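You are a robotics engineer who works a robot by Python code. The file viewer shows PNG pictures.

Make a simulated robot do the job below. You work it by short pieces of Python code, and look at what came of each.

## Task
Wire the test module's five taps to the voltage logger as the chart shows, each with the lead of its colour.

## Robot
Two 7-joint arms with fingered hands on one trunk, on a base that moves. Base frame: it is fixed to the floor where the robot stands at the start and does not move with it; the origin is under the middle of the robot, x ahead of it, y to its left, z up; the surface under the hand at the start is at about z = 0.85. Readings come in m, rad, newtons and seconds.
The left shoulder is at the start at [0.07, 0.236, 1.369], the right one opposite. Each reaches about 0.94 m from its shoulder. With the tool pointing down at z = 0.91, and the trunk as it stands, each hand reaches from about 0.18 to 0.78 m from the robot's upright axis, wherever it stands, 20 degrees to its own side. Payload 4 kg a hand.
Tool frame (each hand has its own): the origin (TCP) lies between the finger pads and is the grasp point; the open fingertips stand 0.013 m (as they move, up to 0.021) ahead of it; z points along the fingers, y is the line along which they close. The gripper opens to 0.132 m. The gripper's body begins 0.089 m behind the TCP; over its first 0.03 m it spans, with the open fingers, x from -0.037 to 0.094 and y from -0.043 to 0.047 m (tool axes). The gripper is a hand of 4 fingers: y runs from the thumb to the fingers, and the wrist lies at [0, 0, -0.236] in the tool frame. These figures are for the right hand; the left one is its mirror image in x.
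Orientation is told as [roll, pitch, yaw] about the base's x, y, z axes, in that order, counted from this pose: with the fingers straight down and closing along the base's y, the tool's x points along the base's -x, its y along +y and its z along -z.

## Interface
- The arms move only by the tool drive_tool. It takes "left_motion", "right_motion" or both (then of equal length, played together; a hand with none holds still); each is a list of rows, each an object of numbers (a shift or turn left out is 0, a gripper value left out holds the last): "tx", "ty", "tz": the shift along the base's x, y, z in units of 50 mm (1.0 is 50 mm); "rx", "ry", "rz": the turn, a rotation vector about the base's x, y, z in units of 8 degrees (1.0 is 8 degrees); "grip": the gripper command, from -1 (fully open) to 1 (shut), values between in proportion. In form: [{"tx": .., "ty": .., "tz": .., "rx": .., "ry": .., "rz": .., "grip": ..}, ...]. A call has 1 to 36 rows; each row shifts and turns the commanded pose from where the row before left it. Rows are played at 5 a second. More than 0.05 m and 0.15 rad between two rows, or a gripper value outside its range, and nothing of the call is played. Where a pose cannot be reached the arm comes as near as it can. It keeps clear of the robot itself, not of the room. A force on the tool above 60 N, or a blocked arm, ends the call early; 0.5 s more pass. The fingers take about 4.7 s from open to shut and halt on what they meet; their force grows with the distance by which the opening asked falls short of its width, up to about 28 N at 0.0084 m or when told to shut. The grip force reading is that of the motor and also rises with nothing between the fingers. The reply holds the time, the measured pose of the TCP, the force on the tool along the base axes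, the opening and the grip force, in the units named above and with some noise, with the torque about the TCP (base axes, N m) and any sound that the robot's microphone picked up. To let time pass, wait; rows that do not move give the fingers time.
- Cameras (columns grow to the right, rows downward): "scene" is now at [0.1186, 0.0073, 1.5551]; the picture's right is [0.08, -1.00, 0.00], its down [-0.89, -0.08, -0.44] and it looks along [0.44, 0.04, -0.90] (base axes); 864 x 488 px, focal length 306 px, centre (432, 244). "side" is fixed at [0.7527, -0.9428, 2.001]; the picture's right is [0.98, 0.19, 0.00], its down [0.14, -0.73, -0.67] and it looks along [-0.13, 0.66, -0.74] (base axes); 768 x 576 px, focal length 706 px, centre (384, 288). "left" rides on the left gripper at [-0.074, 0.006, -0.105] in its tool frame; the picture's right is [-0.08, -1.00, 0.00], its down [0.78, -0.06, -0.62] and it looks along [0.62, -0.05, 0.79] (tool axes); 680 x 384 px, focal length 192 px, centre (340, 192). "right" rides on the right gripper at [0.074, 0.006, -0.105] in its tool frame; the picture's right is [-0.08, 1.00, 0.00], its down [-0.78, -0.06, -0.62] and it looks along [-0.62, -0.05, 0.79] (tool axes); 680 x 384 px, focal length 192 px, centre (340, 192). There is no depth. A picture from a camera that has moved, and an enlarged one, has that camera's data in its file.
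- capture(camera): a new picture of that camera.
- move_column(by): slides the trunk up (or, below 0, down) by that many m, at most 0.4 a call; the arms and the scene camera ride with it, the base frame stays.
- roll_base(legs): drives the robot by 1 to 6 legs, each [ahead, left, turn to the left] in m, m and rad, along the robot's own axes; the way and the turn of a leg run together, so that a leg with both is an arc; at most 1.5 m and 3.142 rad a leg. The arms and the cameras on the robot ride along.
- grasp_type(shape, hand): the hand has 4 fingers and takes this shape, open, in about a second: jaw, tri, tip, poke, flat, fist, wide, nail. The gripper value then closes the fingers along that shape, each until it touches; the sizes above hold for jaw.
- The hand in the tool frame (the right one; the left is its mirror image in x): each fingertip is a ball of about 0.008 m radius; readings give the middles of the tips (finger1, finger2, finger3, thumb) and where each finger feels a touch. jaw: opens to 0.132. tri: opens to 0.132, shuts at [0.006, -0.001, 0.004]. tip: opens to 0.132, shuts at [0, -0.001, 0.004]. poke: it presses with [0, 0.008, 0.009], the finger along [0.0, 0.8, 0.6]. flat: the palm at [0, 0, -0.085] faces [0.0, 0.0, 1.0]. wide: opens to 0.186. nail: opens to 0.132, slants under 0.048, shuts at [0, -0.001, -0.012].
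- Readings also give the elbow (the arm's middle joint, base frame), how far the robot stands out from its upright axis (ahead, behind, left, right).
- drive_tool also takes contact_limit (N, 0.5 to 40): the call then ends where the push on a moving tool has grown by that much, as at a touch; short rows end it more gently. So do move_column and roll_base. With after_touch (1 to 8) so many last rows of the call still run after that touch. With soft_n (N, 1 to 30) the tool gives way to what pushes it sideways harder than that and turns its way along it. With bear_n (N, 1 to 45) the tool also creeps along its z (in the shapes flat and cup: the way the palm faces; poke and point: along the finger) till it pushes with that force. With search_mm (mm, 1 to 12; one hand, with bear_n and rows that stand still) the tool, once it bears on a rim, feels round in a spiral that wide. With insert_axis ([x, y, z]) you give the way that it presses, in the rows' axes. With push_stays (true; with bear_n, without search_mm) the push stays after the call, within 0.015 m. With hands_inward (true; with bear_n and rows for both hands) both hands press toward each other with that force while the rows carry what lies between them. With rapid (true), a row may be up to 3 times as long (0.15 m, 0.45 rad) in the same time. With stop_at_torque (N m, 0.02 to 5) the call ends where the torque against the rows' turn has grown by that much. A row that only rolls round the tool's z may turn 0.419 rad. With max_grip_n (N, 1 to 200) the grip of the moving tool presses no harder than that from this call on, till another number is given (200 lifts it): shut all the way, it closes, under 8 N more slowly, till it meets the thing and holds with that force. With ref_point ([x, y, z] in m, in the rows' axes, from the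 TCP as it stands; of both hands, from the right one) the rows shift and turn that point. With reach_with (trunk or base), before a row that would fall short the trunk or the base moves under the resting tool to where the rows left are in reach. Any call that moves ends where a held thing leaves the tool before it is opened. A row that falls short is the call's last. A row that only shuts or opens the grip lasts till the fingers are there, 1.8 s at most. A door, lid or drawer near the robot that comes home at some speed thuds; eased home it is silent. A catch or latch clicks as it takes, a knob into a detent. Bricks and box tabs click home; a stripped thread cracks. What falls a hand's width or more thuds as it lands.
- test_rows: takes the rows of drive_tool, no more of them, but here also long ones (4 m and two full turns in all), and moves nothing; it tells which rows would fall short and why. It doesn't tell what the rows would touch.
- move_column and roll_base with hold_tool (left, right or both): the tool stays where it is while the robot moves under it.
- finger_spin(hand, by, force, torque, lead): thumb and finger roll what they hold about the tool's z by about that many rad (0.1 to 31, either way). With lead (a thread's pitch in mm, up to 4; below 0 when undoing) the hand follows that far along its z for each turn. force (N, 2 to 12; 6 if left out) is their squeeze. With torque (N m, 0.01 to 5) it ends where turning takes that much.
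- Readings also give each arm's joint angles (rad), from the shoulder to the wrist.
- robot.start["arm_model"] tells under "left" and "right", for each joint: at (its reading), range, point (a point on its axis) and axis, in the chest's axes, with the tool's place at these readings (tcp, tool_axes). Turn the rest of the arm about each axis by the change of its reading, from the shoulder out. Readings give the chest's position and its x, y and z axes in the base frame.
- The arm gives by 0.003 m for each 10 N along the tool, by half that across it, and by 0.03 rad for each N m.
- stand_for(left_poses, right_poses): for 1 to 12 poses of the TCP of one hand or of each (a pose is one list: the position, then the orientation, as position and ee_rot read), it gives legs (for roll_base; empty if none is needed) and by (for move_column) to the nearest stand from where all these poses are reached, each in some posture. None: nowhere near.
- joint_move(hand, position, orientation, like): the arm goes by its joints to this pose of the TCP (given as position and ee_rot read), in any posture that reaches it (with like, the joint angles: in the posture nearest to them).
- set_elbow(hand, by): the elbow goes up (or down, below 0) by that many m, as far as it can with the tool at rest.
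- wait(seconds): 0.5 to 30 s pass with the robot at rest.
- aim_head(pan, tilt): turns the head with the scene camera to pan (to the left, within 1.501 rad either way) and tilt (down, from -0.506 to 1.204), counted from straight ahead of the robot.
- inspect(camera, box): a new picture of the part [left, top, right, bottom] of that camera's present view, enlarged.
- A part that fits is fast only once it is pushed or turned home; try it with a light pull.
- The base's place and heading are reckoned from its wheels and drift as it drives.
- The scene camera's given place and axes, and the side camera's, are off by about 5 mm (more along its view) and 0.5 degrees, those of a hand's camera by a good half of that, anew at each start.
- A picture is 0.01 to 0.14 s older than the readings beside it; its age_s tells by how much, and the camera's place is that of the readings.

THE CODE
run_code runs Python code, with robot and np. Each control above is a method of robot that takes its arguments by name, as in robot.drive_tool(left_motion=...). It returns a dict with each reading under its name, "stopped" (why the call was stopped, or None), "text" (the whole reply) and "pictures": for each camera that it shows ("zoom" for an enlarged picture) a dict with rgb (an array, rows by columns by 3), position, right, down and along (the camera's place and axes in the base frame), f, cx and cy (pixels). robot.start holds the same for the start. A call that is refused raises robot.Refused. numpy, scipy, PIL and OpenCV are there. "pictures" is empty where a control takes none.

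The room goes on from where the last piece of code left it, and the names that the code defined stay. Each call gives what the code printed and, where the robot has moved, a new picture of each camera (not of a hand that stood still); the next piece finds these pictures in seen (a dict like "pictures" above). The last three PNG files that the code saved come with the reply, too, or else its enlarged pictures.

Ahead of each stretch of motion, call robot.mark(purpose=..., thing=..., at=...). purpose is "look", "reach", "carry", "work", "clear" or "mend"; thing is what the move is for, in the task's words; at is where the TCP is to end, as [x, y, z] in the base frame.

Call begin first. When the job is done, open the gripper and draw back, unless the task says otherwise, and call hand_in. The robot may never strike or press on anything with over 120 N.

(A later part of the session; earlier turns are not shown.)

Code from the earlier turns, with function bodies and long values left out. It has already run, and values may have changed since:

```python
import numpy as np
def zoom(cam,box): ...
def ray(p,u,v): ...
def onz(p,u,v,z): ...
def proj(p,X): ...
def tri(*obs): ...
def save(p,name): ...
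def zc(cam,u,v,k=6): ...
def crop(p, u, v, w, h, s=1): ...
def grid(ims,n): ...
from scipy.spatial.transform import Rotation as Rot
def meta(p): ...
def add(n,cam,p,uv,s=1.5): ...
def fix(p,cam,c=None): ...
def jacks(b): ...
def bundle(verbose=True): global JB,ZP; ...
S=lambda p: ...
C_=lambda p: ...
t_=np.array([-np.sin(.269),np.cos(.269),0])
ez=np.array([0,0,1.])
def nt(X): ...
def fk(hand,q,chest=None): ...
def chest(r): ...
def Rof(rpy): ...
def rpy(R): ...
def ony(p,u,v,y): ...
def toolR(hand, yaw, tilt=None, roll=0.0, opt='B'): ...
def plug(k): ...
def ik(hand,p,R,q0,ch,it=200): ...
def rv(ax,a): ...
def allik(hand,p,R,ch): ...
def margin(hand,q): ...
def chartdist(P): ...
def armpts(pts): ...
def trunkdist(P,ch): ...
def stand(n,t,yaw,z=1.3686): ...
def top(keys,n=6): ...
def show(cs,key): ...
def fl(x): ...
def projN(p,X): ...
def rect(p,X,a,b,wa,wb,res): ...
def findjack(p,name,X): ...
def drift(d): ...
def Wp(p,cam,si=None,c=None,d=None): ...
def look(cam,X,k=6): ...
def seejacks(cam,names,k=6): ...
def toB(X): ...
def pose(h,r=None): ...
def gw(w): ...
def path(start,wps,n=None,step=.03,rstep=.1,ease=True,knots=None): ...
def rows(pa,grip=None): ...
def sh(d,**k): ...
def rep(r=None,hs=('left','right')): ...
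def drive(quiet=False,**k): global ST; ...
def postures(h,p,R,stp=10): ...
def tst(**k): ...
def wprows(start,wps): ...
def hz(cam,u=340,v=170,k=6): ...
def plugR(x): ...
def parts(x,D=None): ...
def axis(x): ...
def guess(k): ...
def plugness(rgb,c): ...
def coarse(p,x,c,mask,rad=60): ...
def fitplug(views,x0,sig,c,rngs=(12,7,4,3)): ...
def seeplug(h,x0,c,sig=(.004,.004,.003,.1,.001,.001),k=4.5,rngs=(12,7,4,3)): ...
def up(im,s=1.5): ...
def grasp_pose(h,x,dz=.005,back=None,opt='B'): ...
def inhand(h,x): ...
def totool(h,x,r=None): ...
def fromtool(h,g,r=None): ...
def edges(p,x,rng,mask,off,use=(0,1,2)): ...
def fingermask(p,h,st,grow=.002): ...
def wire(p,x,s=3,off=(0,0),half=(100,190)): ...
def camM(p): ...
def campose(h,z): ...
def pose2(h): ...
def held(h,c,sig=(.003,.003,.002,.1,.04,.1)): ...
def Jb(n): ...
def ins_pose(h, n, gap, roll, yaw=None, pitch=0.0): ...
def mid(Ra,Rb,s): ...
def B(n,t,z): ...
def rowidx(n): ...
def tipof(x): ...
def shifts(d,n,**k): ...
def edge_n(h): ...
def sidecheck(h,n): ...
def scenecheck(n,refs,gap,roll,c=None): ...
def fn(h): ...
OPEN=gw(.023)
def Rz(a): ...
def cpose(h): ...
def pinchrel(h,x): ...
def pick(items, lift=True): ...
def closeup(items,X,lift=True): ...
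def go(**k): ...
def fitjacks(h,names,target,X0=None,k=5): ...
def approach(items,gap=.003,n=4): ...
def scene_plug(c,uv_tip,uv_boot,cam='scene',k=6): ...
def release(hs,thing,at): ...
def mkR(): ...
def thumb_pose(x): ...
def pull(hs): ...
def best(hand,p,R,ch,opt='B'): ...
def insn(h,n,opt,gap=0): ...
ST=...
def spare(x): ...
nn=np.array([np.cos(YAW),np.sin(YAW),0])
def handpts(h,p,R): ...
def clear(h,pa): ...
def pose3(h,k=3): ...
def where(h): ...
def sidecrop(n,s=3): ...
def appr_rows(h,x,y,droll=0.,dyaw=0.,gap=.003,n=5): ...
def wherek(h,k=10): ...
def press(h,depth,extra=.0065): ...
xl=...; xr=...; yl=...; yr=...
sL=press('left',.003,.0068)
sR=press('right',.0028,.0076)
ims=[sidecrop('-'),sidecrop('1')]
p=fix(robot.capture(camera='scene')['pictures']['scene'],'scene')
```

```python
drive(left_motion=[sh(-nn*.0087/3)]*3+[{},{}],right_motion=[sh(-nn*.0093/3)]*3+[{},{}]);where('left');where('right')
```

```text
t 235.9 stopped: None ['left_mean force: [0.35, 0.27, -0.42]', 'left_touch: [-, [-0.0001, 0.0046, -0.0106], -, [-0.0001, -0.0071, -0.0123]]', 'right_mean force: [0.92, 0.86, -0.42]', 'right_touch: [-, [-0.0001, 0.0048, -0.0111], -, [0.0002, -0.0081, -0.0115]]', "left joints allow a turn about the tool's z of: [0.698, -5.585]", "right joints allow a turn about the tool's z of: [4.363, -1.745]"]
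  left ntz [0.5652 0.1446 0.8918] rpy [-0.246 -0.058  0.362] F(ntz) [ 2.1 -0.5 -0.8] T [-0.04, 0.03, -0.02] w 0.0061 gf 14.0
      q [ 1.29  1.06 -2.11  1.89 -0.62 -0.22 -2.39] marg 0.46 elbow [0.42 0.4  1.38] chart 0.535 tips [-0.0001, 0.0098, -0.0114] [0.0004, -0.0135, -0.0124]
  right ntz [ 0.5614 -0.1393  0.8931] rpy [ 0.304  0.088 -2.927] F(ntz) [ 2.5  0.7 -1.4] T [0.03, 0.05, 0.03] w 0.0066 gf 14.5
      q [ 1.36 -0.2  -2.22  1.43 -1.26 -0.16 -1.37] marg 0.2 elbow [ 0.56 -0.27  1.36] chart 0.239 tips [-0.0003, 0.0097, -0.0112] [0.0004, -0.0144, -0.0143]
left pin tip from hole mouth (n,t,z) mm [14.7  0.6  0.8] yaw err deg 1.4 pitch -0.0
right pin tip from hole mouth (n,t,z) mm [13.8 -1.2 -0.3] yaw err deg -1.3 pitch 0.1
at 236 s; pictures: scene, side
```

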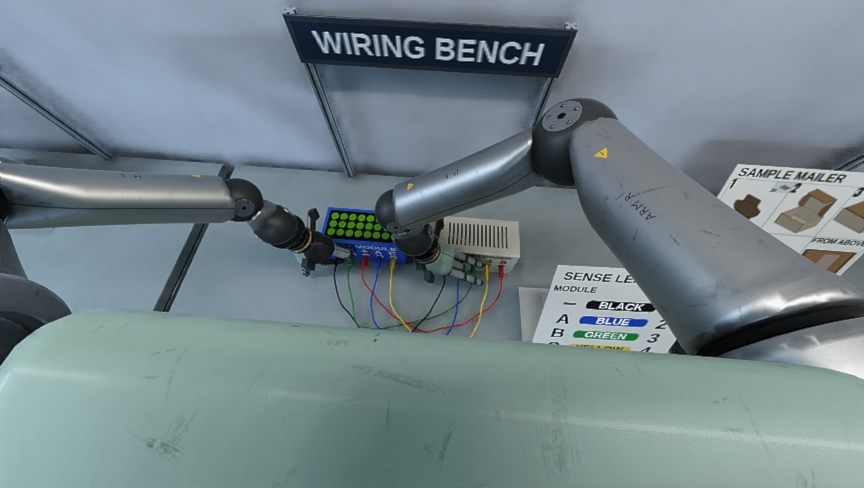

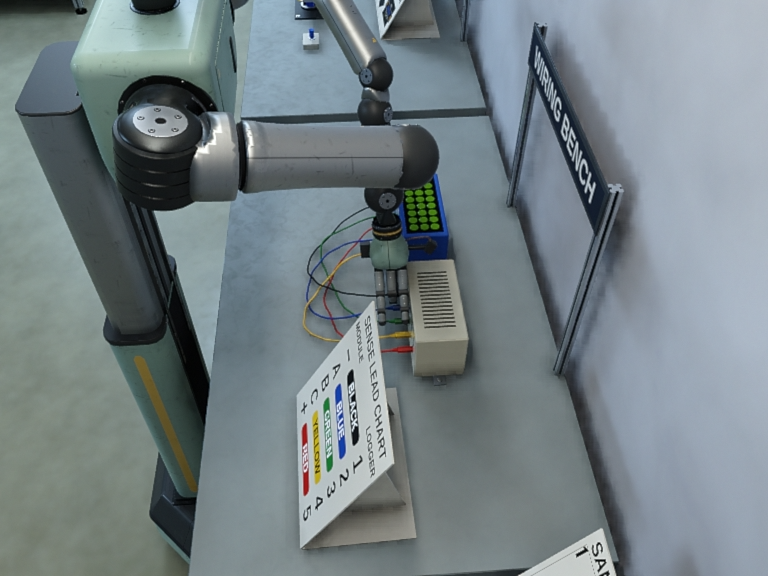

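```python
eL=B(.45,.20,1.02);eR=B(.44,-.16,1.02)
robot.mark(purpose='clear',thing='black lead, the wiring being done',at=fl(eR))
drive(**{h+'_motion':[sh(nn*.001),{'grip':OPEN},{}] for h in('left','right')})
if all(ST[h+'_gripper_width']>.018 for h in('left','right')):
    mo={}
    for h,e in(('left',eL),('right',eR)):
        o,R=cpose(h);p1=o-R[:,2]*.024-nn*.005;t1=nt(p1)[1]
        Re=Rot.from_rotvec(nn*np.radians(10)).as_matrix()@R
        pa=path((o,R),[(p1,R),(B(.515,t1+.003,.957),R),(e,Re)],n=14,knots=[0,.17,.48,1]);print(clear(h,pa).min())
        mo[h+'_motion']=rows(pa,[OPEN]*4+[-1]*10)
    go(**mo)
save(grid([sidecrop(n) for n in '-1B2+3A4C5'],2),'a.png')
```

```text
t 237.7 stopped: None ['left_mean force: [-0.16, -0.18, -0.17]', 'right_mean force: [-0.09, -0.46, 0.12]', "left joints allow a turn about the tool's z of: [0.698, -5.585]", "right joints allow a turn about the tool's z of: [4.363, -1.745]"]
  left ntz [0.5646 0.1443 0.8918] rpy [-0.246 -0.056  0.362] F(ntz) [-0.1  0.4 -0.5] T [0.01, 0.01, 0.0] w 0.0228 gf 0.0
      q [ 1.29  1.06 -2.11  1.89 -0.62 -0.22 -2.39] marg 0.46 elbow [0.41 0.4  1.38] chart 0.534 tips [-0.0001, 0.0199, -0.0109] [-0.0004, -0.0217, -0.011]
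  right ntz [ 0.5621 -0.1397  0.8907] rpy [ 0.306  0.082 -2.93 ] F(ntz) [0.6 0.4 0.4] T [0.0, 0.0, 0.01] w 0.0235 gf 0.0
      q [ 1.36 -0.2  -2.22  1.42 -1.26 -0.16 -1.37] marg 0.2 elbow [ 0.56 -0.27  1.36] chart 0.238 tips [0.0002, 0.02, -0.0116] [-0.0001, -0.0214, -0.0128]
0.433
0.074
t 241.0 stopped: None ["left joints allow a turn about the tool's z of: [0.698, -5.236]", "right joints allow a turn about the tool's z of: [3.84, -2.269]"]
  left ntz [0.4472 0.2017 1.0244] rpy [-0.077 -0.072  0.352] F(ntz) [-0.3  0.2 -0.9] T [-0.02, 0.02, 0.01] w 0.1311 gf 0.0
      q [ 1.52  1.51 -2.05  2.46 -1.1  -0.42 -2.24] marg 0.06 elbow [0.28 0.45 1.43] chart 0.577 tips [-0.0002, 0.0742, 0.0054] [-0.0004, -0.0744, 0.0043]
  right ntz [ 0.4387 -0.1595  1.019 ] rpy [ 0.128  0.073 -2.939] F(ntz) [0.  0.4 0.9] T [-0.04, 0.06, 0.03] w 0.1308 gf 0.0
      q [ 1.68 -0.1  -2.11  2.21 -1.2  -0.19 -0.82] marg 0.26 elbow [ 0.58 -0.3   1.47] chart 0.265 tips [0.0001, 0.0743, 0.0054] [-0.0002, -0.0767, 0.0045]
at 241 s; pictures: scene, right, left, side, a.png
```

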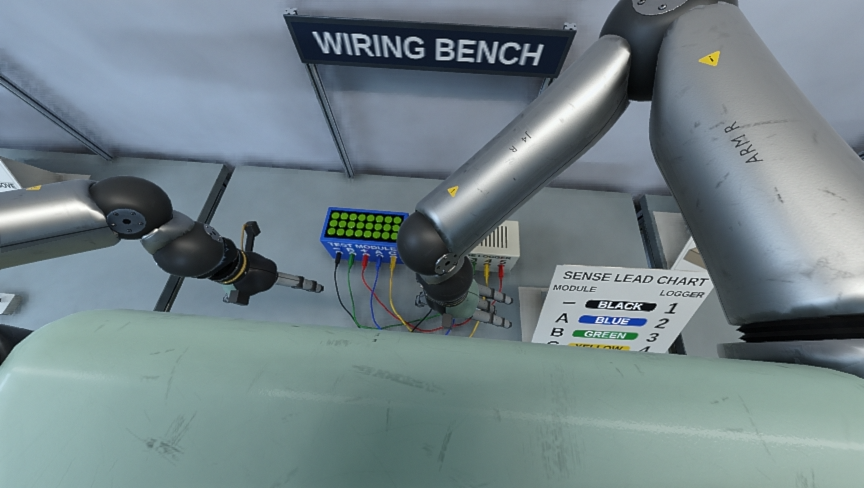

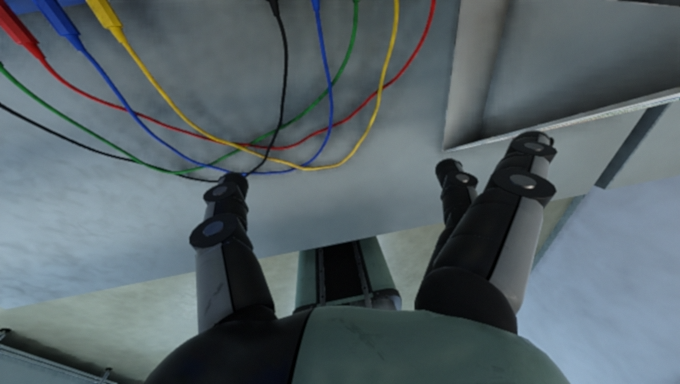

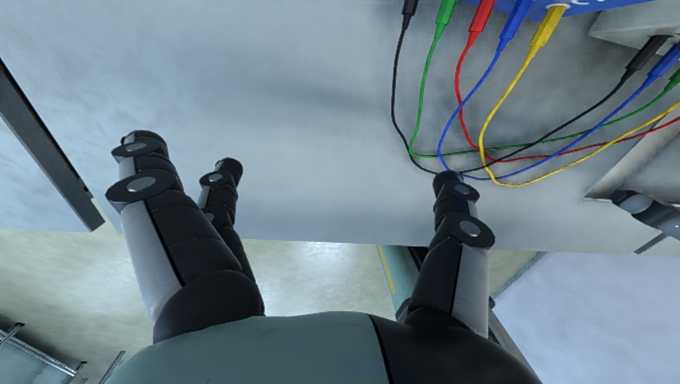

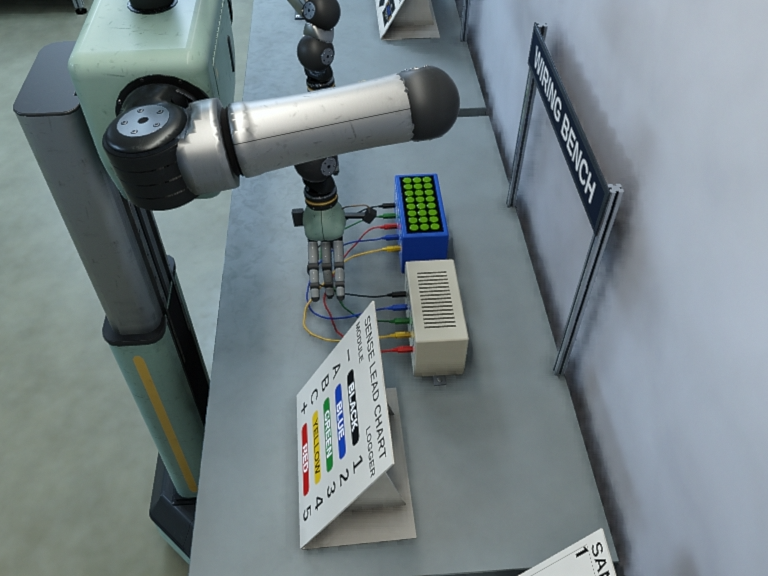

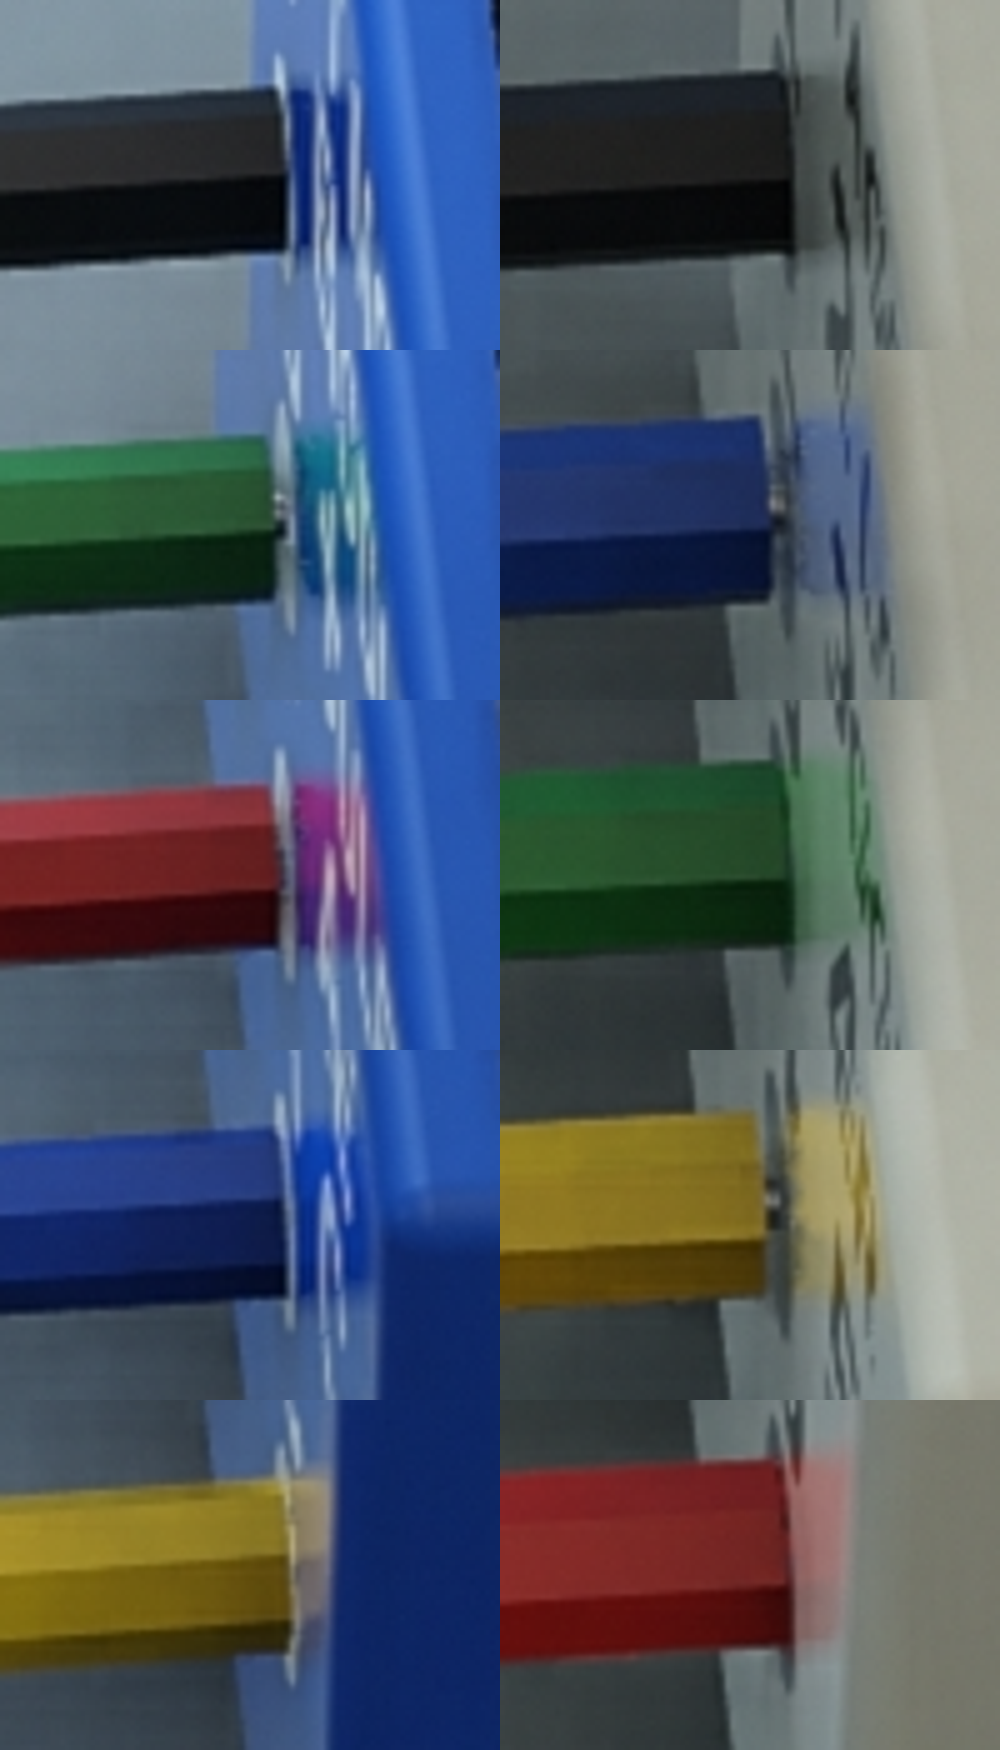

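```python
save(zoom('scene',[305,195,545,340])['rgb'],'a.png');save(zoom('side',[220,280,590,560])['rgb'],'b.png')
print([l for l in ST['text'].split('\n') if 'touch' in l or 'heard' in l or 'width' in l])
```

```text
['left_gripper_width: 0.1311', 'right_gripper_width: 0.1308']
at 241 s; pictures: a.png, b.png
```

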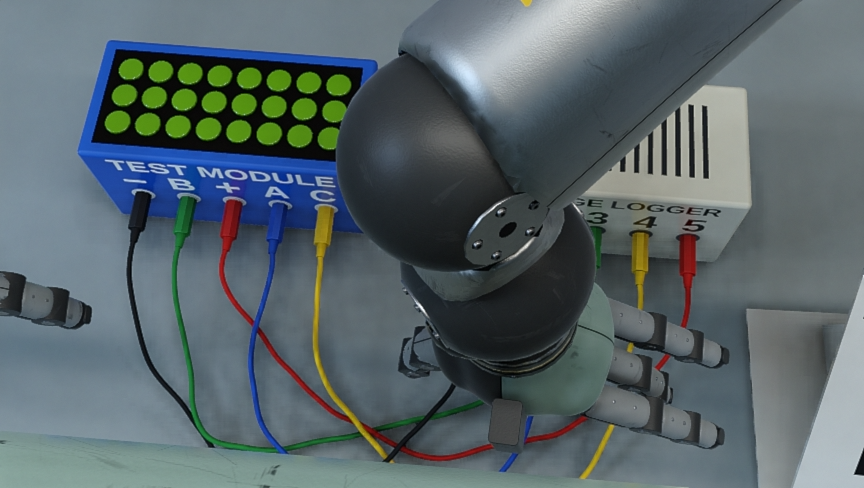

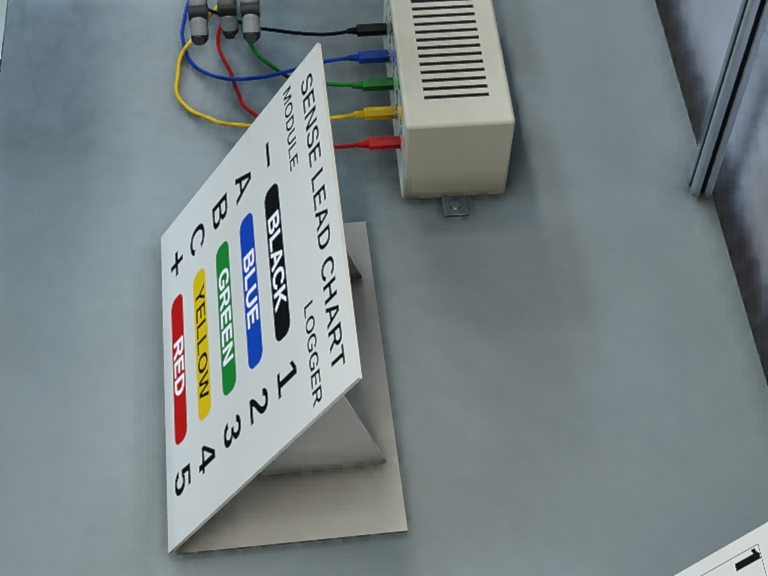

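Request:
hand_in()

```text
Handed in.
```

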